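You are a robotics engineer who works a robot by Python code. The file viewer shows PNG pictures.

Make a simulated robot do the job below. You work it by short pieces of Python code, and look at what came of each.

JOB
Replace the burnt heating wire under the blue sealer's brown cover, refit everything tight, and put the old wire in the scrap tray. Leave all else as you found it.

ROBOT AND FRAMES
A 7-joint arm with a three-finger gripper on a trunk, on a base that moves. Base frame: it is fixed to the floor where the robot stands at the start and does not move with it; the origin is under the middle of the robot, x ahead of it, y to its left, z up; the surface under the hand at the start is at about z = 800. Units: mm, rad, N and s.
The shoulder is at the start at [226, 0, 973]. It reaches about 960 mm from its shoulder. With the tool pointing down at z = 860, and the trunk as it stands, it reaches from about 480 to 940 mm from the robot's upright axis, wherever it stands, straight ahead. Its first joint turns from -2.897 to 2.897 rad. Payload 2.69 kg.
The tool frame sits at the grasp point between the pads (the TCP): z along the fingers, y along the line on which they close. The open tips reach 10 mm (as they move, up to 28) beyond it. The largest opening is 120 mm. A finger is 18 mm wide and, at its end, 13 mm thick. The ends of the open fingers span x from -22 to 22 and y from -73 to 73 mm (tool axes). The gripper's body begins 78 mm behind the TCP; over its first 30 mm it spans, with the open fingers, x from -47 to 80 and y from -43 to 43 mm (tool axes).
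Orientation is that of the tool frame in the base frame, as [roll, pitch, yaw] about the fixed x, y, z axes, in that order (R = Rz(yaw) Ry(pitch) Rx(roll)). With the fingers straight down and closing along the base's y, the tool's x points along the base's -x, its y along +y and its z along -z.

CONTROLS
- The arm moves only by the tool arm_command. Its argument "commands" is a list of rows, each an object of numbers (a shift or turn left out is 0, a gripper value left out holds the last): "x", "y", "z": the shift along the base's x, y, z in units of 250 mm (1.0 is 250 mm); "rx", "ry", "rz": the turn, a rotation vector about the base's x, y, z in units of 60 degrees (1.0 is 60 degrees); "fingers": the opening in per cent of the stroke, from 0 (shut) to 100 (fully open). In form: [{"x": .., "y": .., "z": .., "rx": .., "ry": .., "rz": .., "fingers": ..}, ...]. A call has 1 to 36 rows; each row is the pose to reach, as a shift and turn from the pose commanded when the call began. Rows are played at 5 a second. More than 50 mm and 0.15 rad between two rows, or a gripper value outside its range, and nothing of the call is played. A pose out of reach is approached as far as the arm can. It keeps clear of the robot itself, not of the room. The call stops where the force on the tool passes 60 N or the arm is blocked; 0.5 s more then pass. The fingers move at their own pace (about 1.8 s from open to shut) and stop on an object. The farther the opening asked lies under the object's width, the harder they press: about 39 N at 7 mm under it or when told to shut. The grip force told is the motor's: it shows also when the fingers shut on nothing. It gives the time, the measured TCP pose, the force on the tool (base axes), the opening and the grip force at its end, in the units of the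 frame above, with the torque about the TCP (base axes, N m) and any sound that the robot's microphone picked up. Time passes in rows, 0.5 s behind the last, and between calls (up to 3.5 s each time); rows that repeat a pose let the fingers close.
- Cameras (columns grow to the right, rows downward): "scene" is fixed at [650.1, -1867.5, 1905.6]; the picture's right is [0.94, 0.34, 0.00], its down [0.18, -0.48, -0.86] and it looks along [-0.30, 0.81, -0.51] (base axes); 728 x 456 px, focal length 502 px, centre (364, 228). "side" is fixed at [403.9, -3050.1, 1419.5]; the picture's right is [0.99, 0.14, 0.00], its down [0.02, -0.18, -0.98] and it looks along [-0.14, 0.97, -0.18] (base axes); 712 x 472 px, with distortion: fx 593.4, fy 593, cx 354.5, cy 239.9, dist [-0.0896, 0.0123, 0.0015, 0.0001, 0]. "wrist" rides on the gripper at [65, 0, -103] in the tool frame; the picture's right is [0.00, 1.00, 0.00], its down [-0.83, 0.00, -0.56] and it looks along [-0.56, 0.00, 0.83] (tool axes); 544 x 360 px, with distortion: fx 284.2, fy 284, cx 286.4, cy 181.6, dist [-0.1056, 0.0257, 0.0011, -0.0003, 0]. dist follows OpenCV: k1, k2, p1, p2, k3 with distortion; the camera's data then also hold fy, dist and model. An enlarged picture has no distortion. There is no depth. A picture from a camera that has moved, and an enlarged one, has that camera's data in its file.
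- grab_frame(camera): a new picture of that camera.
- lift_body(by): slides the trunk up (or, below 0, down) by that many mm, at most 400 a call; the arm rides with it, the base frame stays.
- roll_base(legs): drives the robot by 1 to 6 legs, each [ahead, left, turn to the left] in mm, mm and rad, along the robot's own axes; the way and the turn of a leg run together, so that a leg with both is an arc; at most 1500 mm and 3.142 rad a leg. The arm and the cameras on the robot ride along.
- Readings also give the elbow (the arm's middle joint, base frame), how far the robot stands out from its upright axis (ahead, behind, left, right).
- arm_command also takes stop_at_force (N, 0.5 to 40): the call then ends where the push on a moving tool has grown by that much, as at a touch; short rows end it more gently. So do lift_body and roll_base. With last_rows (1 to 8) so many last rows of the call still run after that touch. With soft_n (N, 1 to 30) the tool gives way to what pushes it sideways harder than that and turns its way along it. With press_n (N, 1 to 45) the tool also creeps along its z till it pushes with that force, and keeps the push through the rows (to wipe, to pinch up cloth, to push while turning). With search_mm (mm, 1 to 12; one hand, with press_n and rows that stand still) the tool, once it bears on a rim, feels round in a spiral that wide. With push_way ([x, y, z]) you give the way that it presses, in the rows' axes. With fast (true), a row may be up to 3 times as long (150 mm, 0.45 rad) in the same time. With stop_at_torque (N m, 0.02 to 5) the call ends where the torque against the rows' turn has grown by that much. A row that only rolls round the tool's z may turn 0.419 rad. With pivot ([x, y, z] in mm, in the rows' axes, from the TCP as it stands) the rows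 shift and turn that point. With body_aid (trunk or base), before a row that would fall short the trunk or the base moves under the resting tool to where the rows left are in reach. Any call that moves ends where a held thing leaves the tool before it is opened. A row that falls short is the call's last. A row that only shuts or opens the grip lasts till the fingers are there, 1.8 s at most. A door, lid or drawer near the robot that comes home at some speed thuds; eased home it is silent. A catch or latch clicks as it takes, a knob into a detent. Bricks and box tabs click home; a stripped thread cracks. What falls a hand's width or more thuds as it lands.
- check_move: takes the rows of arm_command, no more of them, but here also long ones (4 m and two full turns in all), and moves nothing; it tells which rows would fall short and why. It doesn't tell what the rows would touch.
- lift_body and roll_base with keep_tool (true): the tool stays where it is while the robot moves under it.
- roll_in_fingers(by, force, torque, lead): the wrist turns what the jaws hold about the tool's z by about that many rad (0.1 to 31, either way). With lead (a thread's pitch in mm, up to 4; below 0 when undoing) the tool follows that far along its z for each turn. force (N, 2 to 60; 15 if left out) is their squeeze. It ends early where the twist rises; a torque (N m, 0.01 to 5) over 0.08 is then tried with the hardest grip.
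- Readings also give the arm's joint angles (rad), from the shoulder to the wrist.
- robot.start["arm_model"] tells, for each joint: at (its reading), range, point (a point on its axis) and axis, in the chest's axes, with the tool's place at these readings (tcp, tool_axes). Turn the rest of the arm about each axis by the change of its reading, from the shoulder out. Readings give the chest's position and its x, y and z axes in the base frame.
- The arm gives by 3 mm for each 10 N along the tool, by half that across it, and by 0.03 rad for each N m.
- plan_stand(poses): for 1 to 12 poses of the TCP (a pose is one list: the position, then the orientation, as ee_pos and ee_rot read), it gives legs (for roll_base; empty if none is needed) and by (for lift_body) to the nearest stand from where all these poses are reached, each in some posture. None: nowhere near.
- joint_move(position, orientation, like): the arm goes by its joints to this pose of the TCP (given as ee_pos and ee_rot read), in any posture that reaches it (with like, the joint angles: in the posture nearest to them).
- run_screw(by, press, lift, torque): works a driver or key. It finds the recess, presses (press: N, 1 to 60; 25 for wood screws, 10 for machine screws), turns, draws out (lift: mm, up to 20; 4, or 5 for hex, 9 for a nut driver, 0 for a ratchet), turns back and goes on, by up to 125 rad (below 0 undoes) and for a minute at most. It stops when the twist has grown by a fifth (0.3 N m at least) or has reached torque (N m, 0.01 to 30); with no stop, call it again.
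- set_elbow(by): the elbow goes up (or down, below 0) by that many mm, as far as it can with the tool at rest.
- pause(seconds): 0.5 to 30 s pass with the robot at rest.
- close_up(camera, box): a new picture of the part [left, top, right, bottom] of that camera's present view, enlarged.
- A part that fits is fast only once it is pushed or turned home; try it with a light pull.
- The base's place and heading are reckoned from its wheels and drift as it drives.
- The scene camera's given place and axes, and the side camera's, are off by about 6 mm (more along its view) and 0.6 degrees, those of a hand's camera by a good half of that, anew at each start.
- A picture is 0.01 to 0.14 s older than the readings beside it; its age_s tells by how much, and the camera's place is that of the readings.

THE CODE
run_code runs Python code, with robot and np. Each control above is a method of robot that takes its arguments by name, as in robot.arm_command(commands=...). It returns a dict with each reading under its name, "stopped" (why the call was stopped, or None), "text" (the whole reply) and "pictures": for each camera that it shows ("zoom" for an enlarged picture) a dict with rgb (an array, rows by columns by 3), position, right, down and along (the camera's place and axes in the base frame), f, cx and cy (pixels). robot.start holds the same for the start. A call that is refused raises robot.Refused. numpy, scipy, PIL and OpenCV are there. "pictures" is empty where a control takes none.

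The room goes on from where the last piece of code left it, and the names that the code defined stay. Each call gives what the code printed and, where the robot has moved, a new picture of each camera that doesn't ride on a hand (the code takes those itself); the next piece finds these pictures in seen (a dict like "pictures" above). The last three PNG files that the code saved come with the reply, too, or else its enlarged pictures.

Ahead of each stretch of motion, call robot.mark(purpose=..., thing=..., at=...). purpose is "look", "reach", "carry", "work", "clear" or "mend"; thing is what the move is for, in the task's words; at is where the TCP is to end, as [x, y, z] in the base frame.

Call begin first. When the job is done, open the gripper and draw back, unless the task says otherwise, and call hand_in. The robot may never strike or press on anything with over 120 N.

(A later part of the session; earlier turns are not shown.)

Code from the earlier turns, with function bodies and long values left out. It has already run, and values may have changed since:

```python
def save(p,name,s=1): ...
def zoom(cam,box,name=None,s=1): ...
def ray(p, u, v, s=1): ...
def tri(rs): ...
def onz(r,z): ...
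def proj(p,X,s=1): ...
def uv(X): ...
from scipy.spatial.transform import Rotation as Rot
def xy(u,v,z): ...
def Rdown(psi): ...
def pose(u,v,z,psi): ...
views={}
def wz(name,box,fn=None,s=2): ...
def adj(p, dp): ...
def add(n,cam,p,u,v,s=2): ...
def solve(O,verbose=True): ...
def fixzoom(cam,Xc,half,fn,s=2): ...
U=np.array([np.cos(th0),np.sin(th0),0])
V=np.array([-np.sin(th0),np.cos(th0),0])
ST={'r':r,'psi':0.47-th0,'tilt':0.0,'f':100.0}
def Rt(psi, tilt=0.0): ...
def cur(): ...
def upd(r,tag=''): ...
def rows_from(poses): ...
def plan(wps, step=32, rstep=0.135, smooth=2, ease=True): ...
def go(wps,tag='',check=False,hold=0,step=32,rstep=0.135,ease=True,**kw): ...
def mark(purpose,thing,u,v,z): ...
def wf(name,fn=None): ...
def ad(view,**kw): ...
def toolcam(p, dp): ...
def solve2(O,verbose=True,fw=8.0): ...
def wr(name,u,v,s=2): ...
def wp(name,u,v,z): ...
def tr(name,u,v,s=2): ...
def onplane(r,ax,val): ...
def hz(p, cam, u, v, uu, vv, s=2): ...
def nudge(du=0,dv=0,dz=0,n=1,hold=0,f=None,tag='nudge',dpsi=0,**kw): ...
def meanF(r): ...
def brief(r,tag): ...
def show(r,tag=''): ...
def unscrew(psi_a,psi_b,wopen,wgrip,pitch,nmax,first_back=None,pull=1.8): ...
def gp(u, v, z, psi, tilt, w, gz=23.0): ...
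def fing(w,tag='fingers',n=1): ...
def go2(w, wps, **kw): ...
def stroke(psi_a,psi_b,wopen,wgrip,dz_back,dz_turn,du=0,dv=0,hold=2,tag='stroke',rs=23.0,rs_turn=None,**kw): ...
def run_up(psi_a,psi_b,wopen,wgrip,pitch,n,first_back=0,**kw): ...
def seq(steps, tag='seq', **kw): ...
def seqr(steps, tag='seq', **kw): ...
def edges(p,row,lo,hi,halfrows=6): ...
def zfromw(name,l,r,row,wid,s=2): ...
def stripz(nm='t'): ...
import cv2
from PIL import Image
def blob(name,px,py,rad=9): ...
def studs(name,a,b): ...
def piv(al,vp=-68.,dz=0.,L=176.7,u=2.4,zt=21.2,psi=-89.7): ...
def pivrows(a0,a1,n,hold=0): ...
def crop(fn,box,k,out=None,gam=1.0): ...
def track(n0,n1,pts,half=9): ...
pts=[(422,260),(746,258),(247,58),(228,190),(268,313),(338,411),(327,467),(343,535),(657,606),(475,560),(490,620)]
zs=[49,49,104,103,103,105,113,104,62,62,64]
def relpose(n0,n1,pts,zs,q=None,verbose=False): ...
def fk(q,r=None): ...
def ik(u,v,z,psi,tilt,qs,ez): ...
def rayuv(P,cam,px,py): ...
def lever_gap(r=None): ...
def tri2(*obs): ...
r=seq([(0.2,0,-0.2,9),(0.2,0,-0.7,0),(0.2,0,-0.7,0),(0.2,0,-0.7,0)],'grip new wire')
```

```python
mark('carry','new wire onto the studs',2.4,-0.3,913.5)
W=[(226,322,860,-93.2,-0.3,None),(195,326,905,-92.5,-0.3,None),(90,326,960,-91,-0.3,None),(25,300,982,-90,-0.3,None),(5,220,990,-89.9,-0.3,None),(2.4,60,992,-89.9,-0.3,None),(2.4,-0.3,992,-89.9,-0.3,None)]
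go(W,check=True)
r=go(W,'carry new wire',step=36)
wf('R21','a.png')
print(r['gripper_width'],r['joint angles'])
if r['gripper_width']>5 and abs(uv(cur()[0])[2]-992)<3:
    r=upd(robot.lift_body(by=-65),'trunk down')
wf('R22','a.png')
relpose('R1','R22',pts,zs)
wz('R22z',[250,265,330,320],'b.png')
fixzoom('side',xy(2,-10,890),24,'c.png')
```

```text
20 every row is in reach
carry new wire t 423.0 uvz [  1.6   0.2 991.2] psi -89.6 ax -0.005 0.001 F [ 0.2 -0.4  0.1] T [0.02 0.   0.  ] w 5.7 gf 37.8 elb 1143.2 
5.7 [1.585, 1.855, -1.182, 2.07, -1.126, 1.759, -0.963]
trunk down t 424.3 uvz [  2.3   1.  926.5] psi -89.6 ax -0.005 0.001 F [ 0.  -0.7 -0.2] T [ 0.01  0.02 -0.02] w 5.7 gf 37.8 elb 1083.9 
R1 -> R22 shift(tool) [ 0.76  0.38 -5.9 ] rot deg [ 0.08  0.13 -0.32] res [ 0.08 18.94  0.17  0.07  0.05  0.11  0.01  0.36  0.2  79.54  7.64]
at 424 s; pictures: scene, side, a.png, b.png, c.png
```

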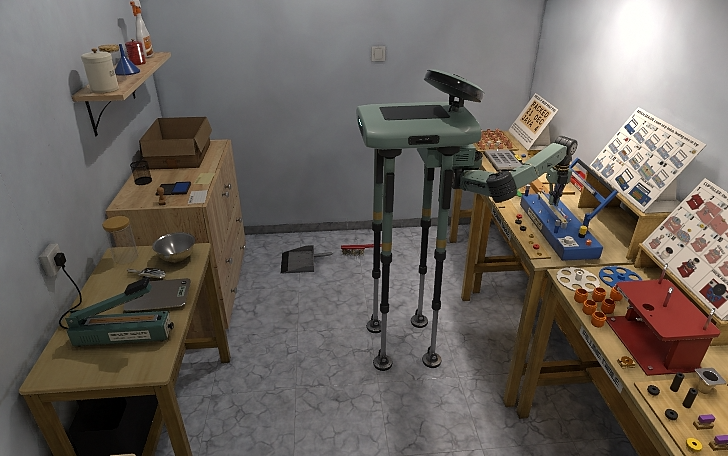

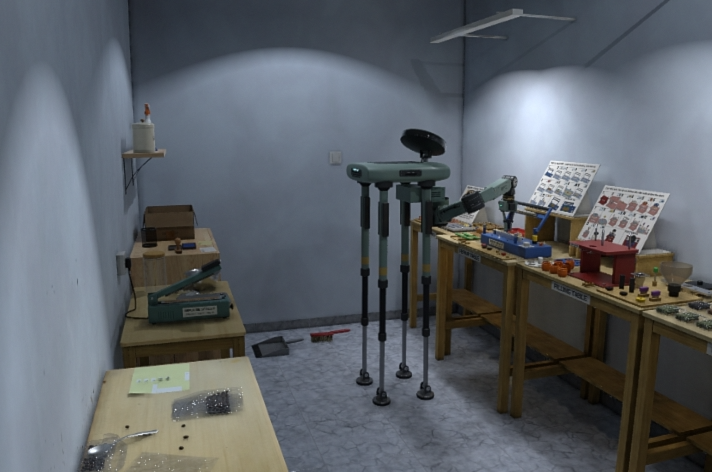

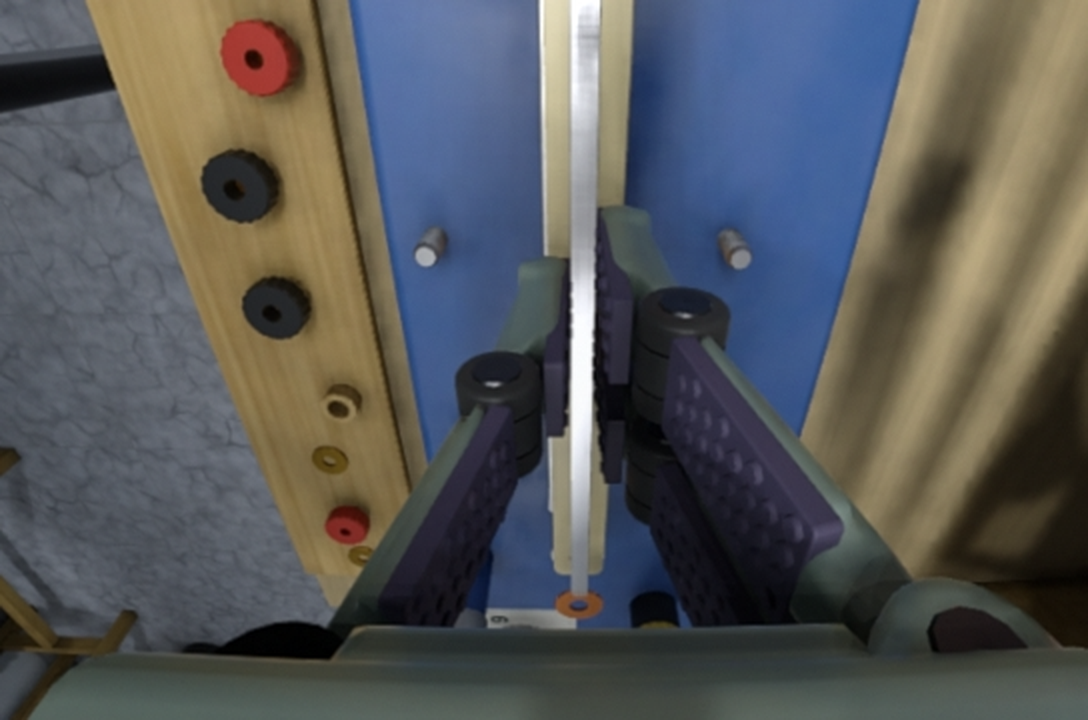

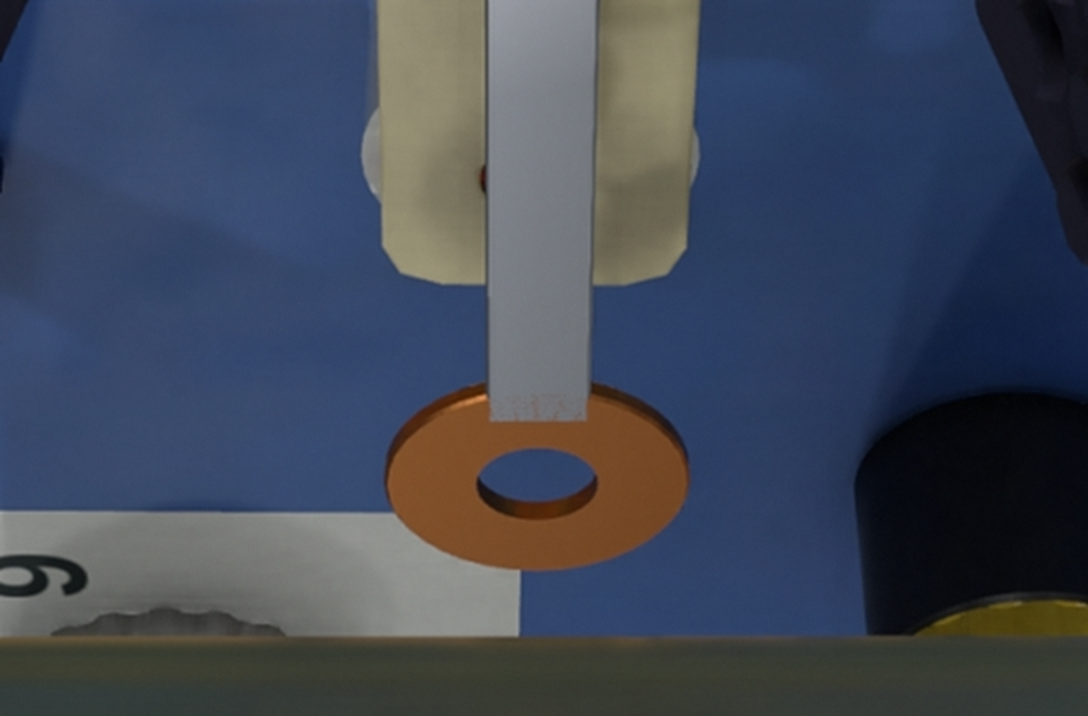

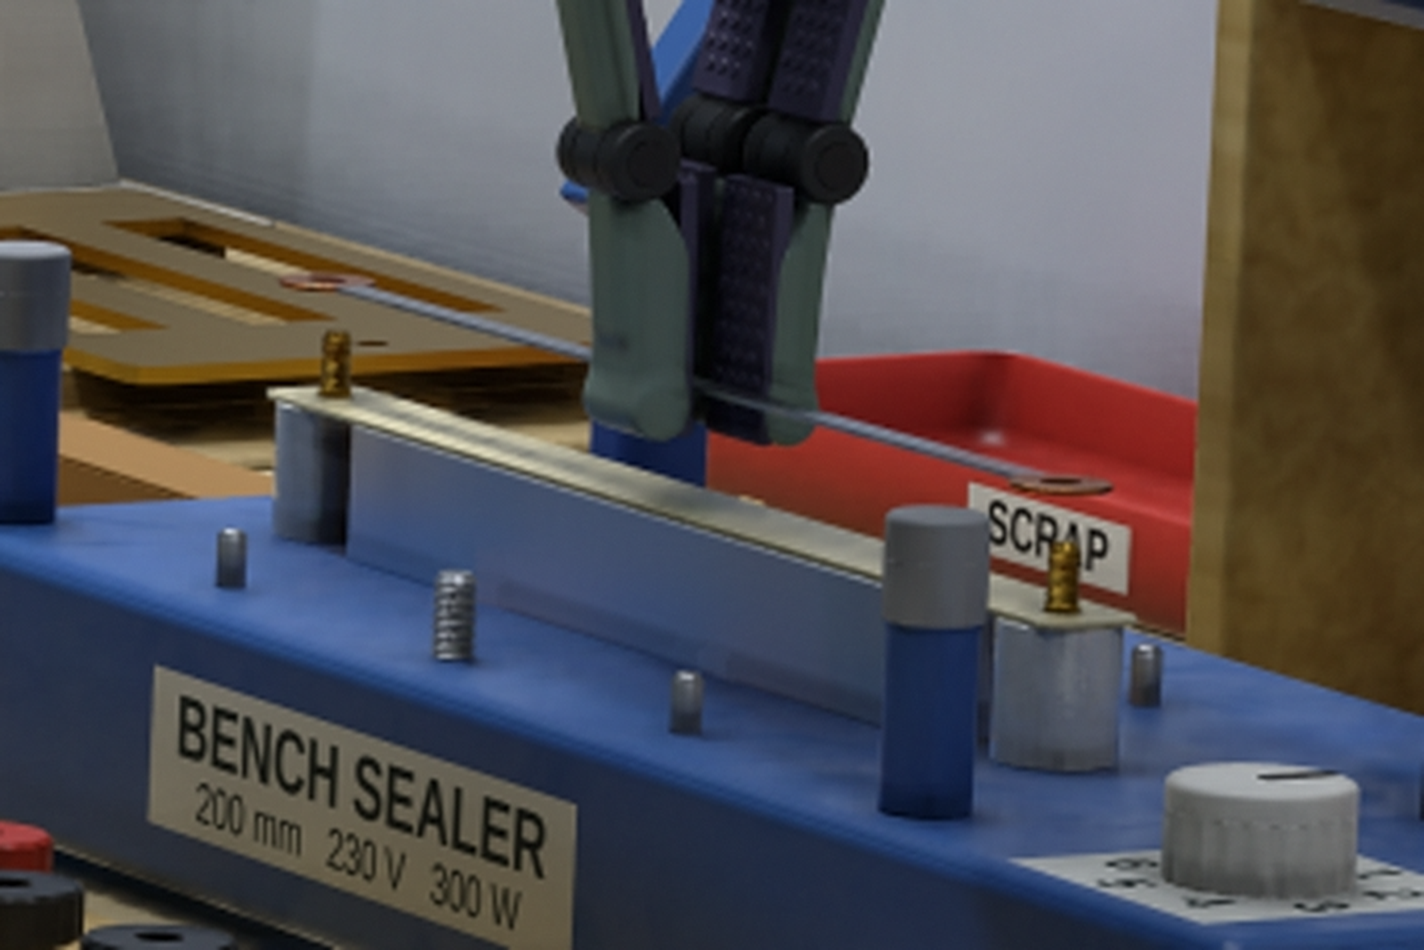

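```python
ru=np.radians(0.35);rz=np.radians(-0.33)
r=seqr([(0,-1.4,-3,ru*.7,0,rz*.7,None),(0,-2.1,-6.3,ru,0,rz,None),(0,-2.1,-6.3,ru,0,rz,None)],'align wire')
ST['psi']+=rz;ST['tilt']-=ru
wf('R23')
relpose('R1','R23',pts[:1]+pts[2:9],zs[:1]+zs[2:9]);studs('R23',(420,260),(744,260))
wz('R23z',[250,265,330,320],'a.png')
fixzoom('side',xy(2,-10,890),24,'b.png')
fixzoom('scene',xy(2,-10,890),32,'c.png')
def ends():
    A=crop('b.png',(240,280,420,420),4);B=crop('b.png',(980,490,1160,630),4)
    C=crop('c.png',(360,25,540,185),4);D=crop('c.png',(920,660,1100,820),4)
    Image.fromarray(np.vstack([np.hstack([A,B]),np.hstack([C,D])])).save('d.png')
ends();Image.open('a.png').save('e.png')
```

```text
align wire t 425.0 uvz [  1.9  -0.6 919.7] psi -90.1 ax -0.003 0.011 F [-0.4 -0.4  0.6] T [0.   0.03 0.02] w 5.7 gf 38.2 elb 1076.3 
R1 -> R23 shift(tool) [-1.03  0.46  0.82] rot deg [0.15 0.64 0.19] res [ 0.02  0.06  0.11  0.06  0.03  0.13  0.17 24.72]
R23 [419.9 262.9  67.7] [747.1 262.6  61.8] mid [-0.69  0.54 46.78] yaw 0.09
at 425 s; pictures: scene, side, c.png, d.png, e.png
```

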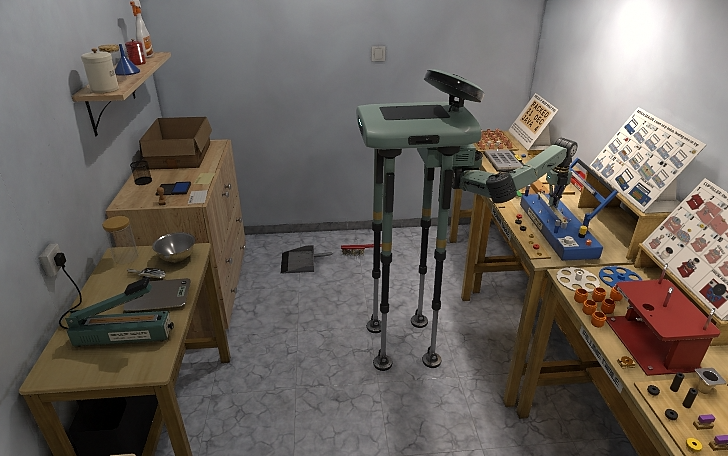

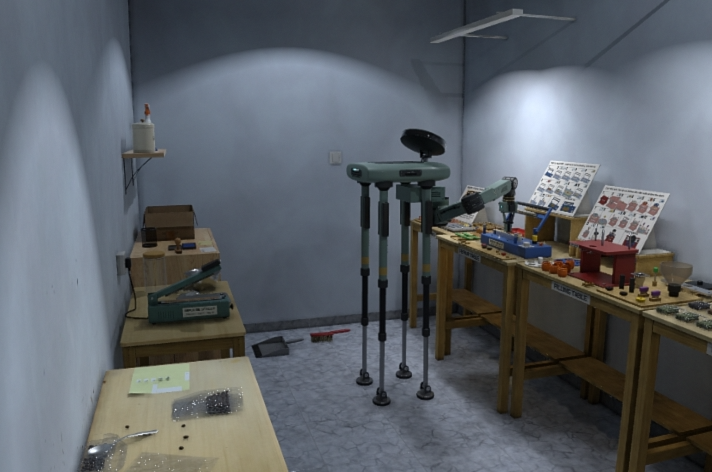

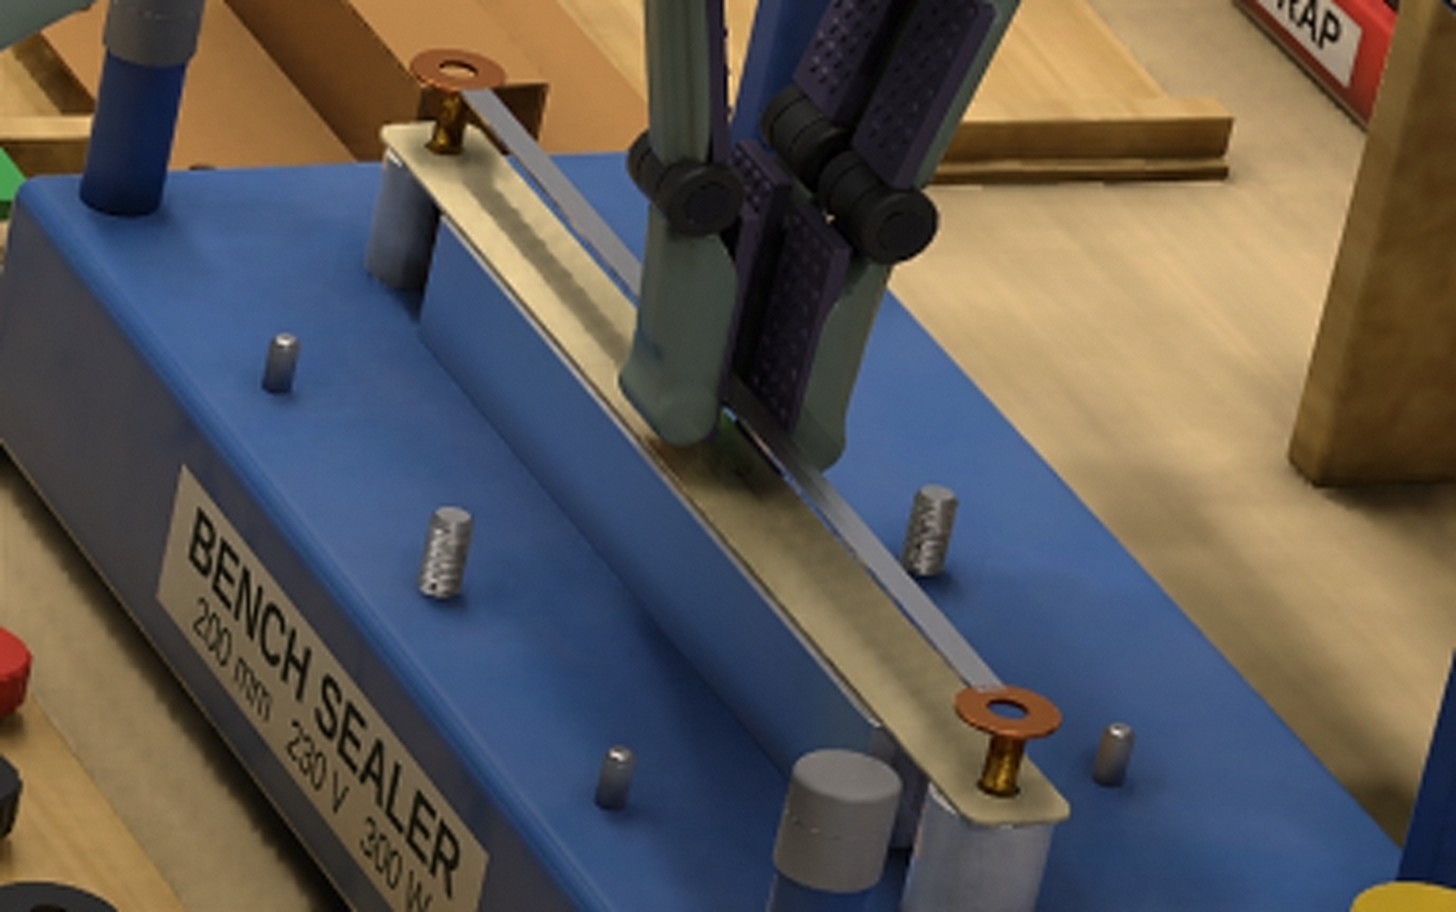

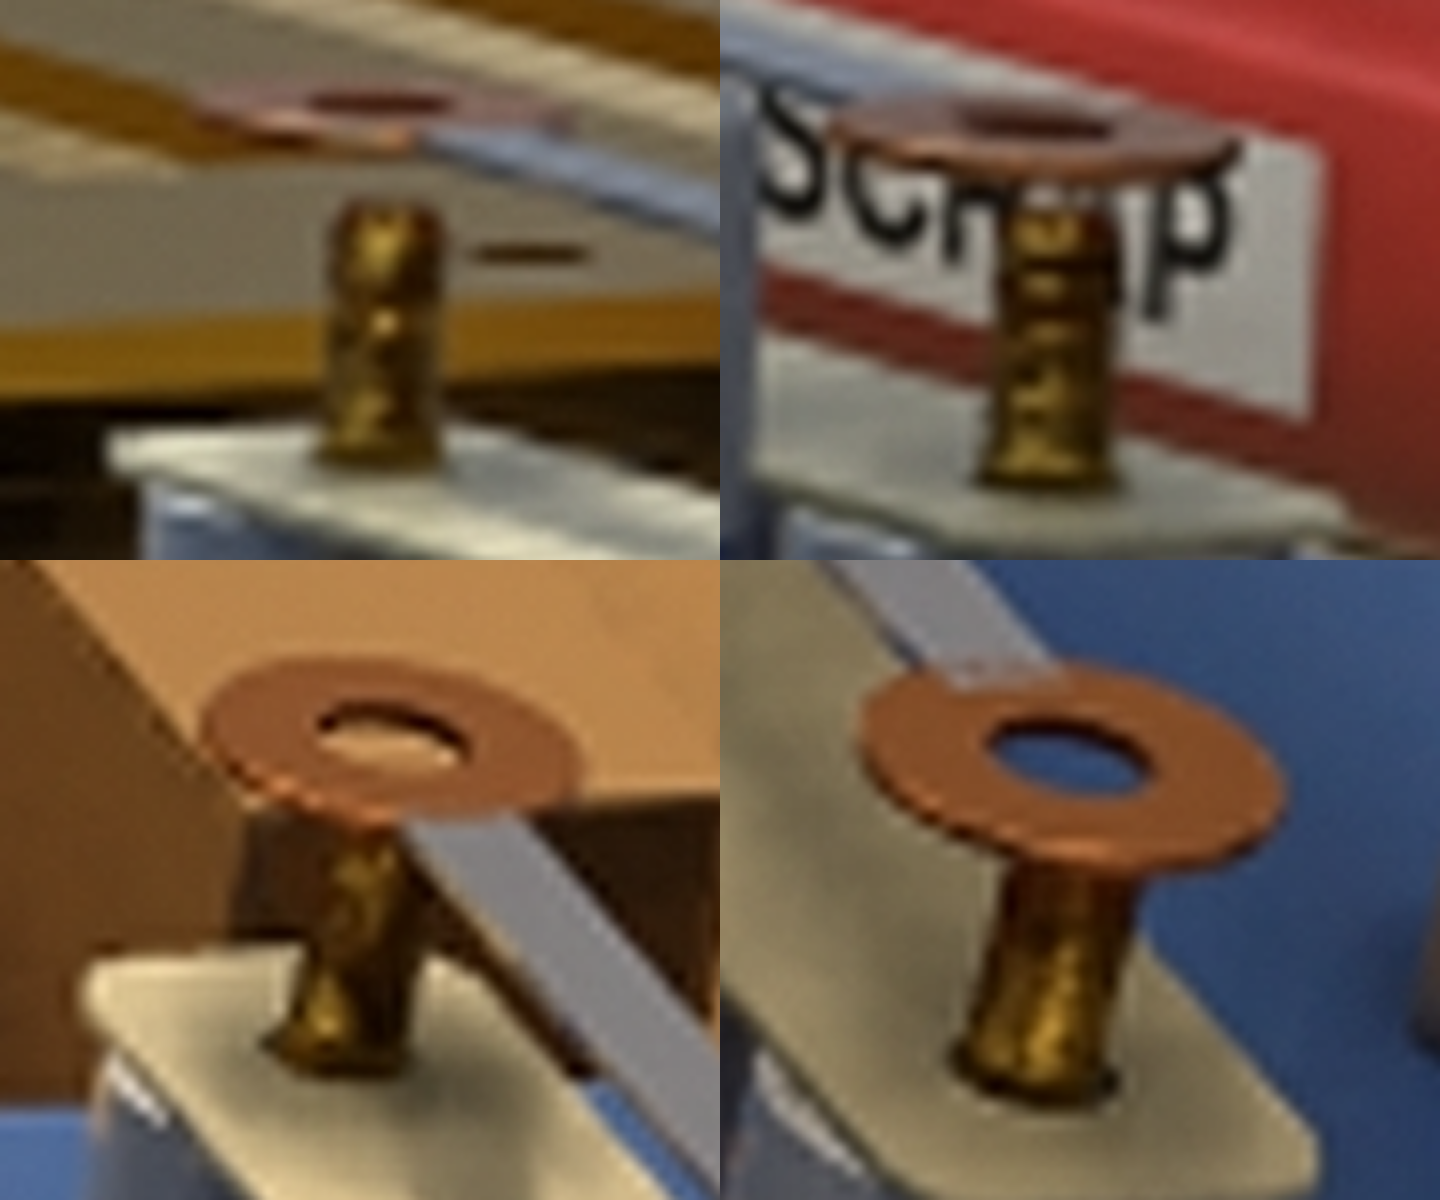

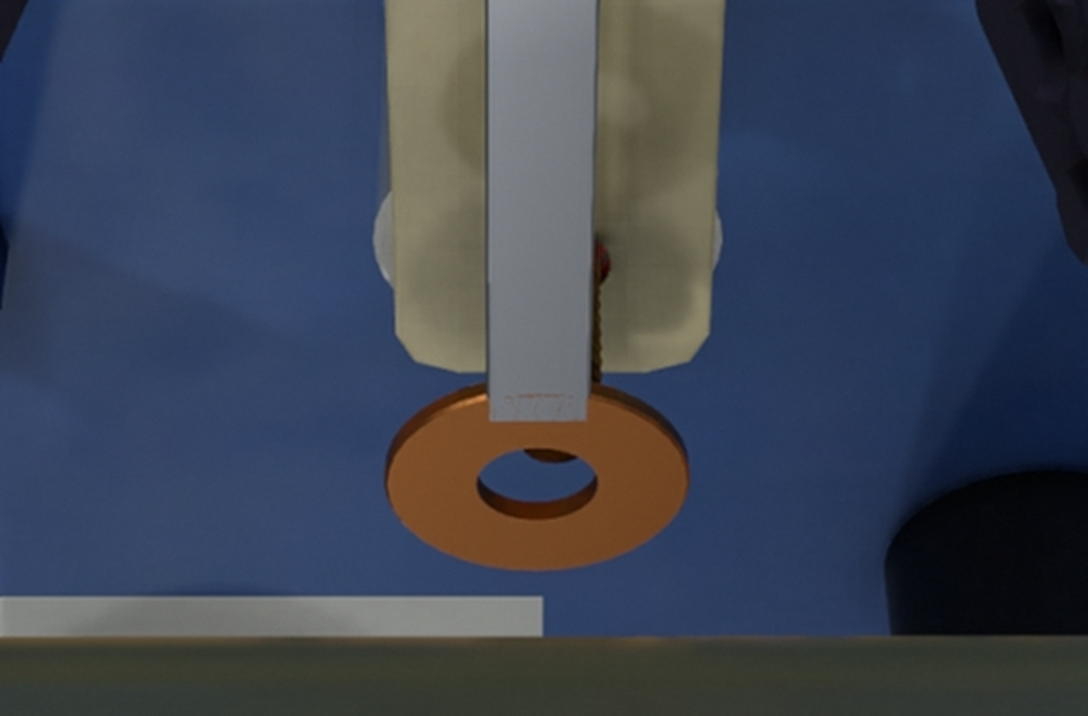

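```python
r=seq([(0.45,-0.5,-1.2,None),(0.45,-0.5,-2.5,None),(0.45,-0.5,-3.8,None),(0.45,-0.5,-5.2,None),(0.45,-0.5,-7,None),(0.45,-0.5,-8.5,None),(0.45,-0.5,-9.3,None),(0.45,-0.5,-9.3,None)],'wire down',stop_at_force=4)
print(r['stopped'])
wz('R24z',[250,265,330,320],'a.png')
fixzoom('side',xy(2,-10,890),24,'b.png')
fixzoom('scene',xy(2,-10,890),32,'c.png')
```

```text
wire down t 426.9 uvz [  4.   -1.8 913.9] psi -90.1 ax -0.003 0.011 F [0.4 0.1 0.5] T [-0.03  0.01 -0.06] w 5.7 gf 37.7 elb 1074.0 STOP stopped in row 7: the force on the tool changed by as much as was asked; the commanded pose now lies on the row's line, as far along as the tool got
    stopped in row 7: the force on the tool changed by as much as was asked; the commanded pose now lies on the row's line, as far along as the tool got
stopped in row 7: the force on the tool changed by as much as was asked; the commanded pose now lies on the row's line, as far along as the tool got
at 427 s; pictures: scene, side, a.png, b.png, c.png
```

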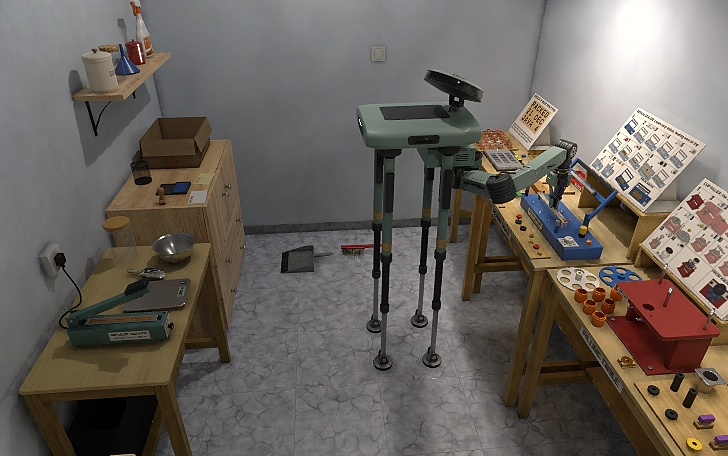

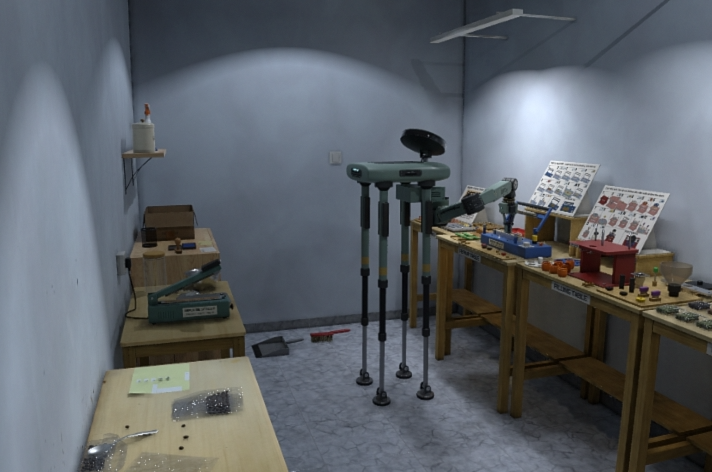

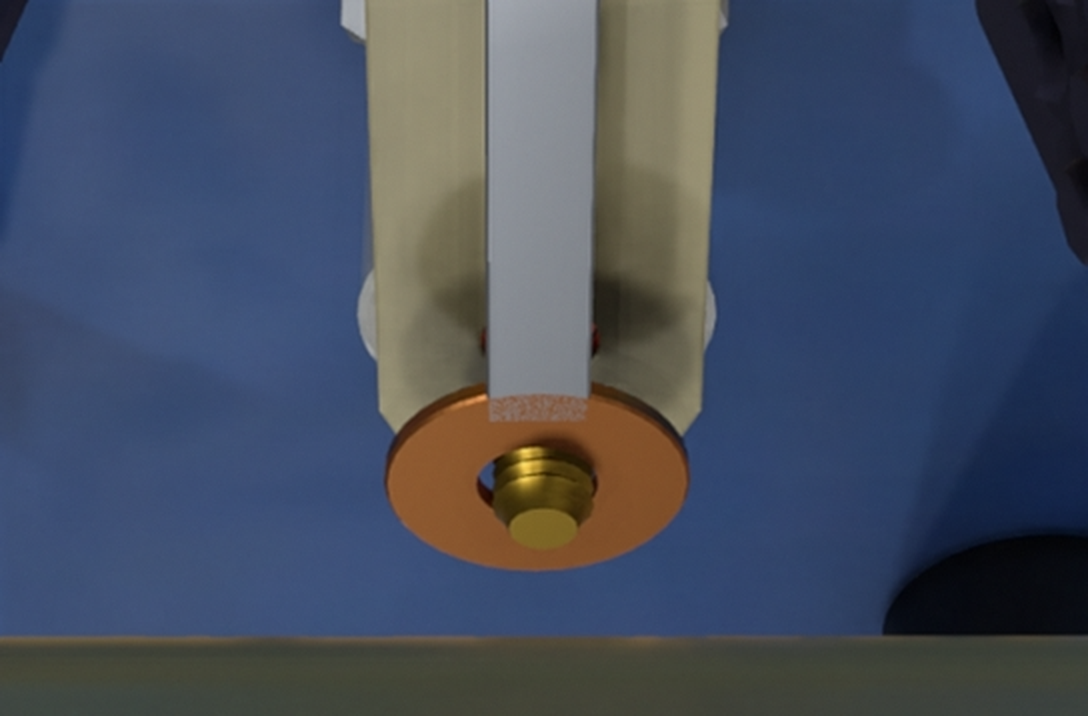

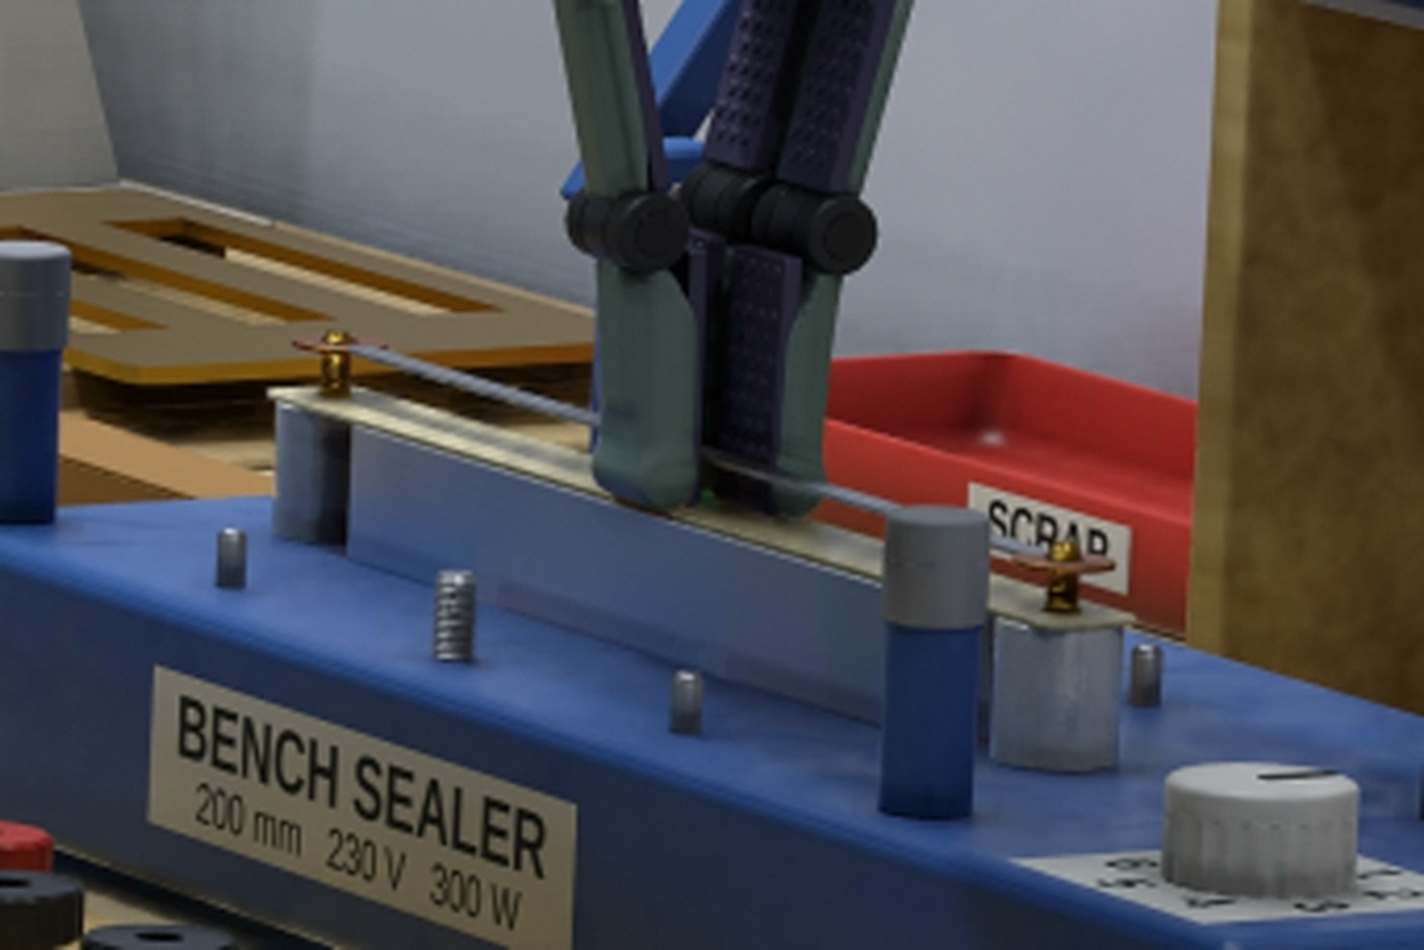

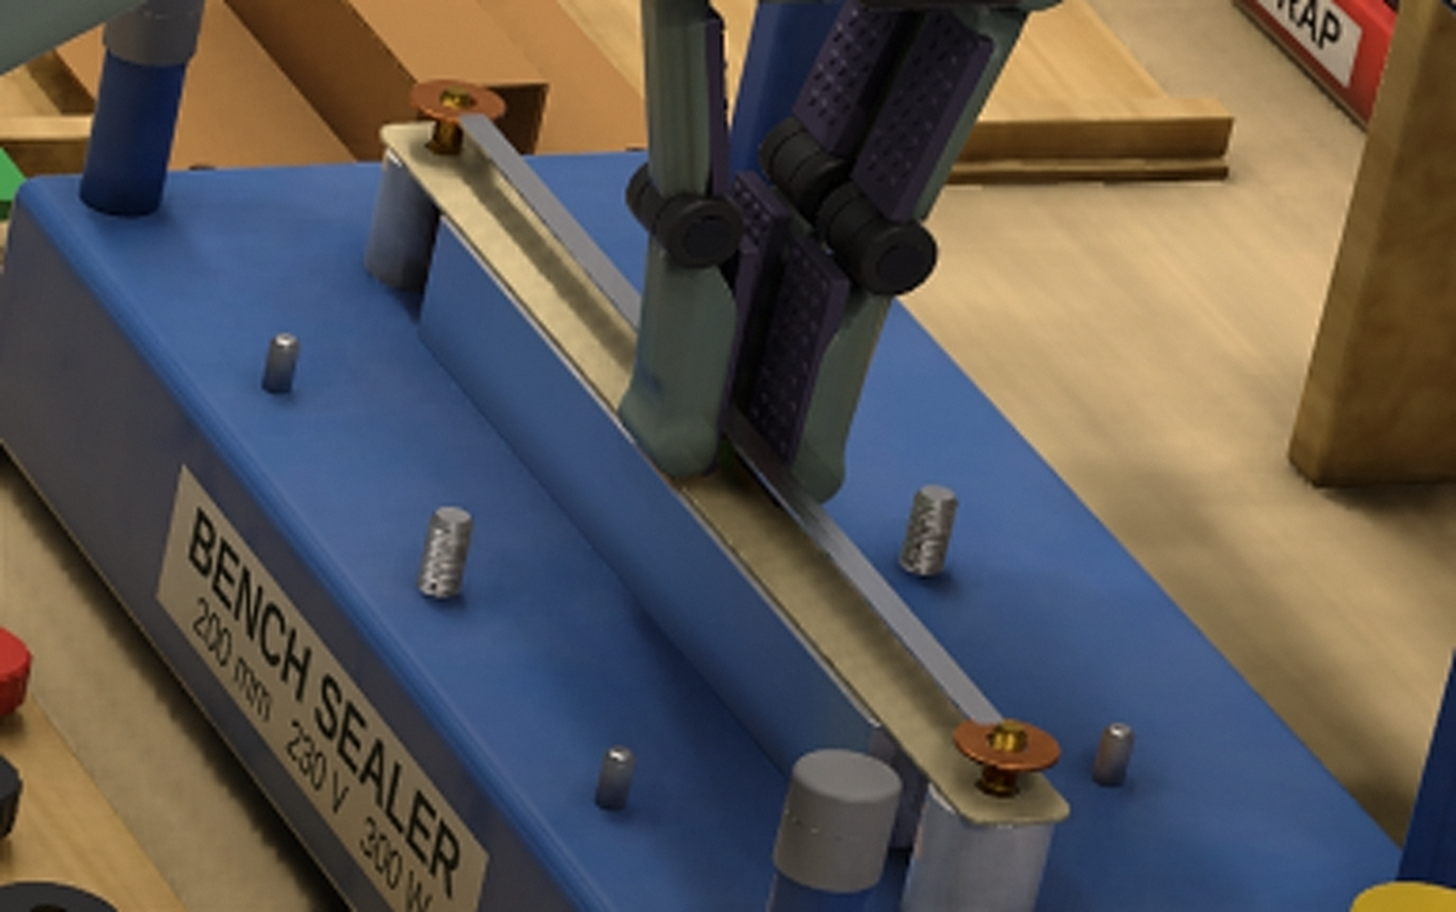

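```python
r=seq([(0,0,-1.3,None),(0,0,-2.3,None),(0,0,-2.3,14),(0,0,-2.0,16)],'release new wire')
ST['tilt']=0.0
mark('reach','left washer',-132.5,-148.8,835.5)
W=[(2.4,-2,932,-90,0,22),(-25,-30,945,-90,0,27),(-105,-110,940,-90,0,27),(-130,-143,900,-90,0,27),(-132.5,-148.8,848,-90,0,27)]
p_=cur();print(np.round(Rot.from_matrix(p_[1].as_matrix()).apply([0,0,1])@np.array([U,V]).T,4))
wz('R25z',[250,265,330,320],'a.png')
fixzoom('side',xy(2,-10,890),24,'b.png')
fixzoom('scene',xy(2,-10,890),32,'c.png')
go(W,check=True)
```

```text
release new wire t 428.0 uvz [  3.5  -1.7 914.2] psi -90.1 ax -0.001 0.007 F [-1.6 -0.5  5.7] T [ 0.01 -0.02 -0.02] w 13.5 gf 0.0 elb 1075.5 
[-0.    0.01]
11 every row is in reach
at 428 s; pictures: scene, side, a.png, b.png, c.png
```

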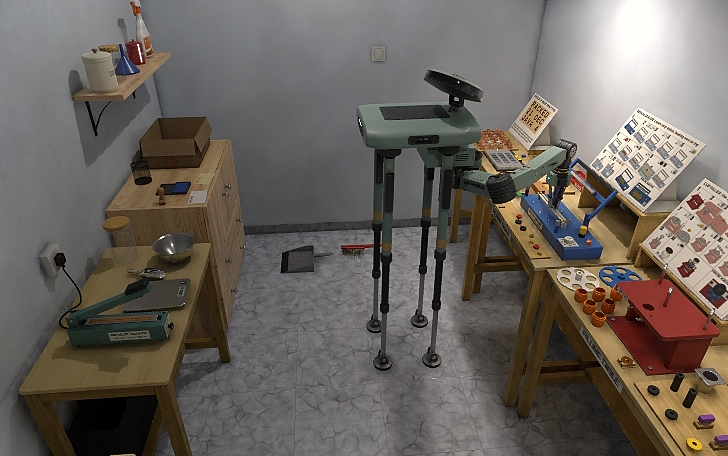

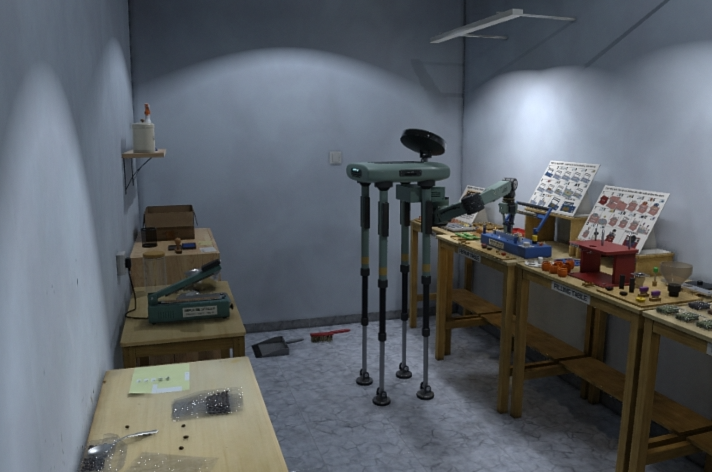

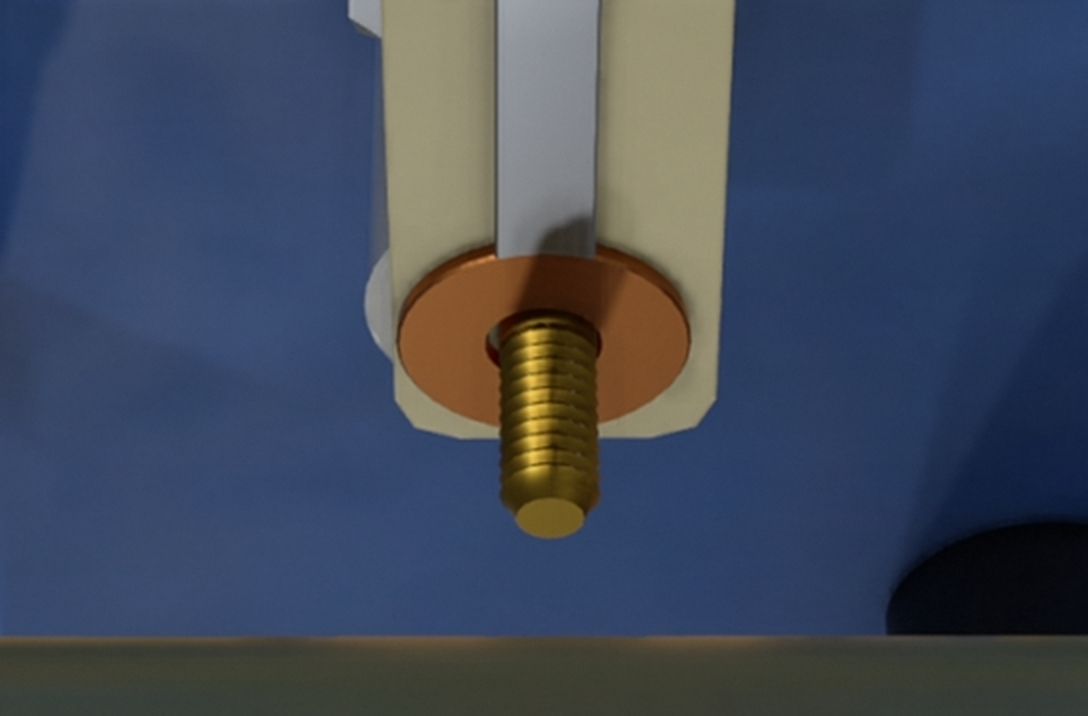

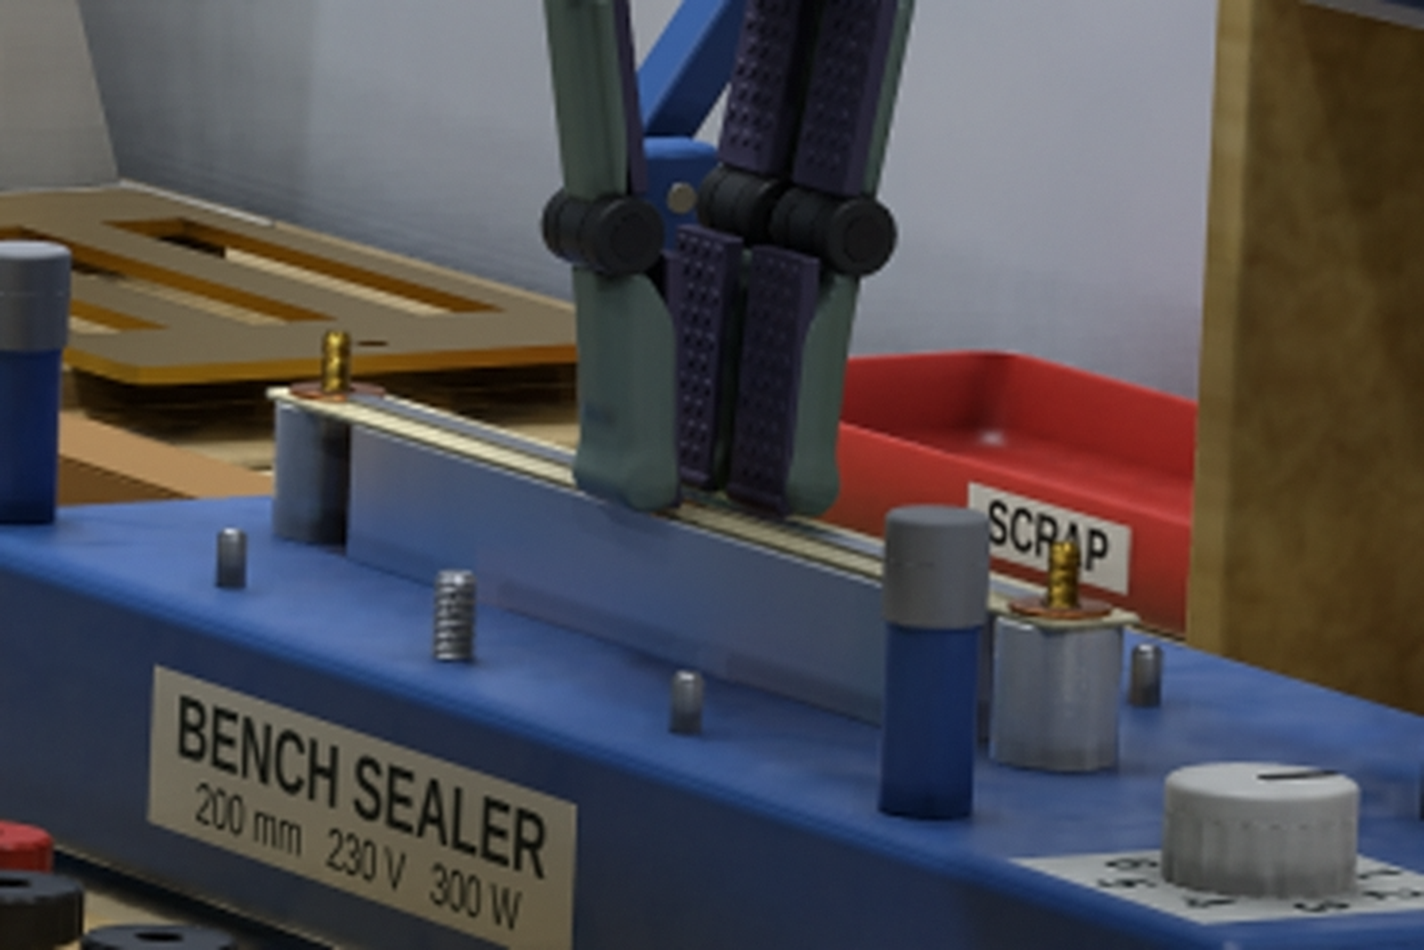

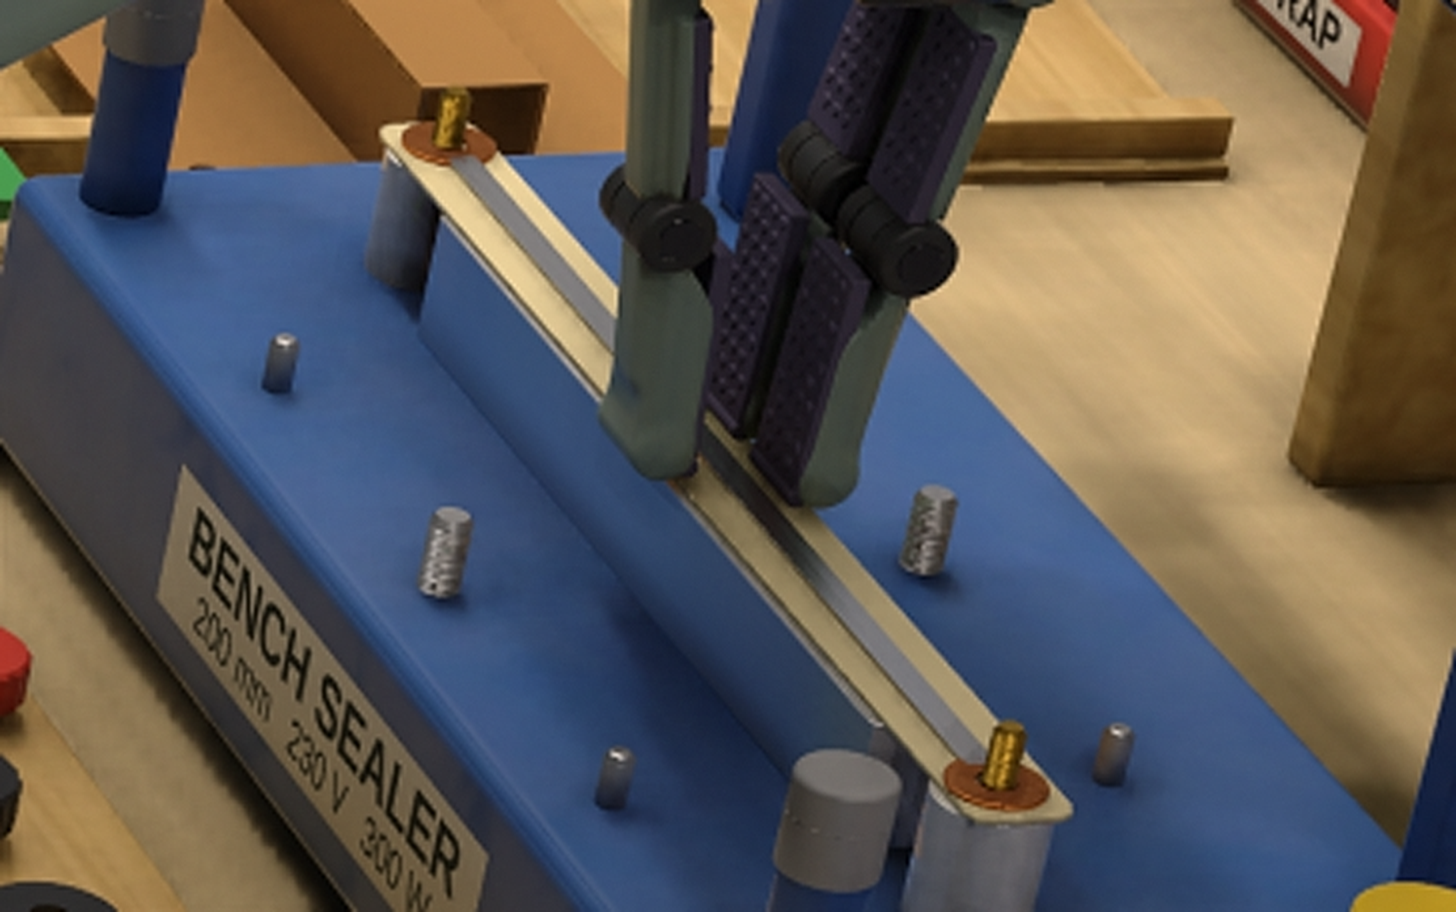

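```python
W=[(3,-2,932,-90,0,18),(-25,-30,946,-90,0,27),(-105,-110,940,-90,0,27),(-130,-143,900,-90,0,27),(-132.5,-148.8,848,-90,0,27)]
r=go(W,'over washer',step=34)
wz('S1',[235,100,345,175],'a.png')
Image.fromarray(cv2.resize(views['washL_hand']['rgb'],None,fx=2,fy=2,interpolation=cv2.INTER_CUBIC)).save('b.png')
fixzoom('side',xy(-132,-170,820),24,'c.png')
```

```text
over washer t 430.5 uvz [-132.4 -148.8  844.7] psi -90.1 ax -0.001 0.007 F [0.5 0.1 0. ] T [ 0.01 -0.    0.  ] w 27.1 gf 0.1 elb 980.0
at 430 s; pictures: scene, side, a.png, b.png, c.png
```

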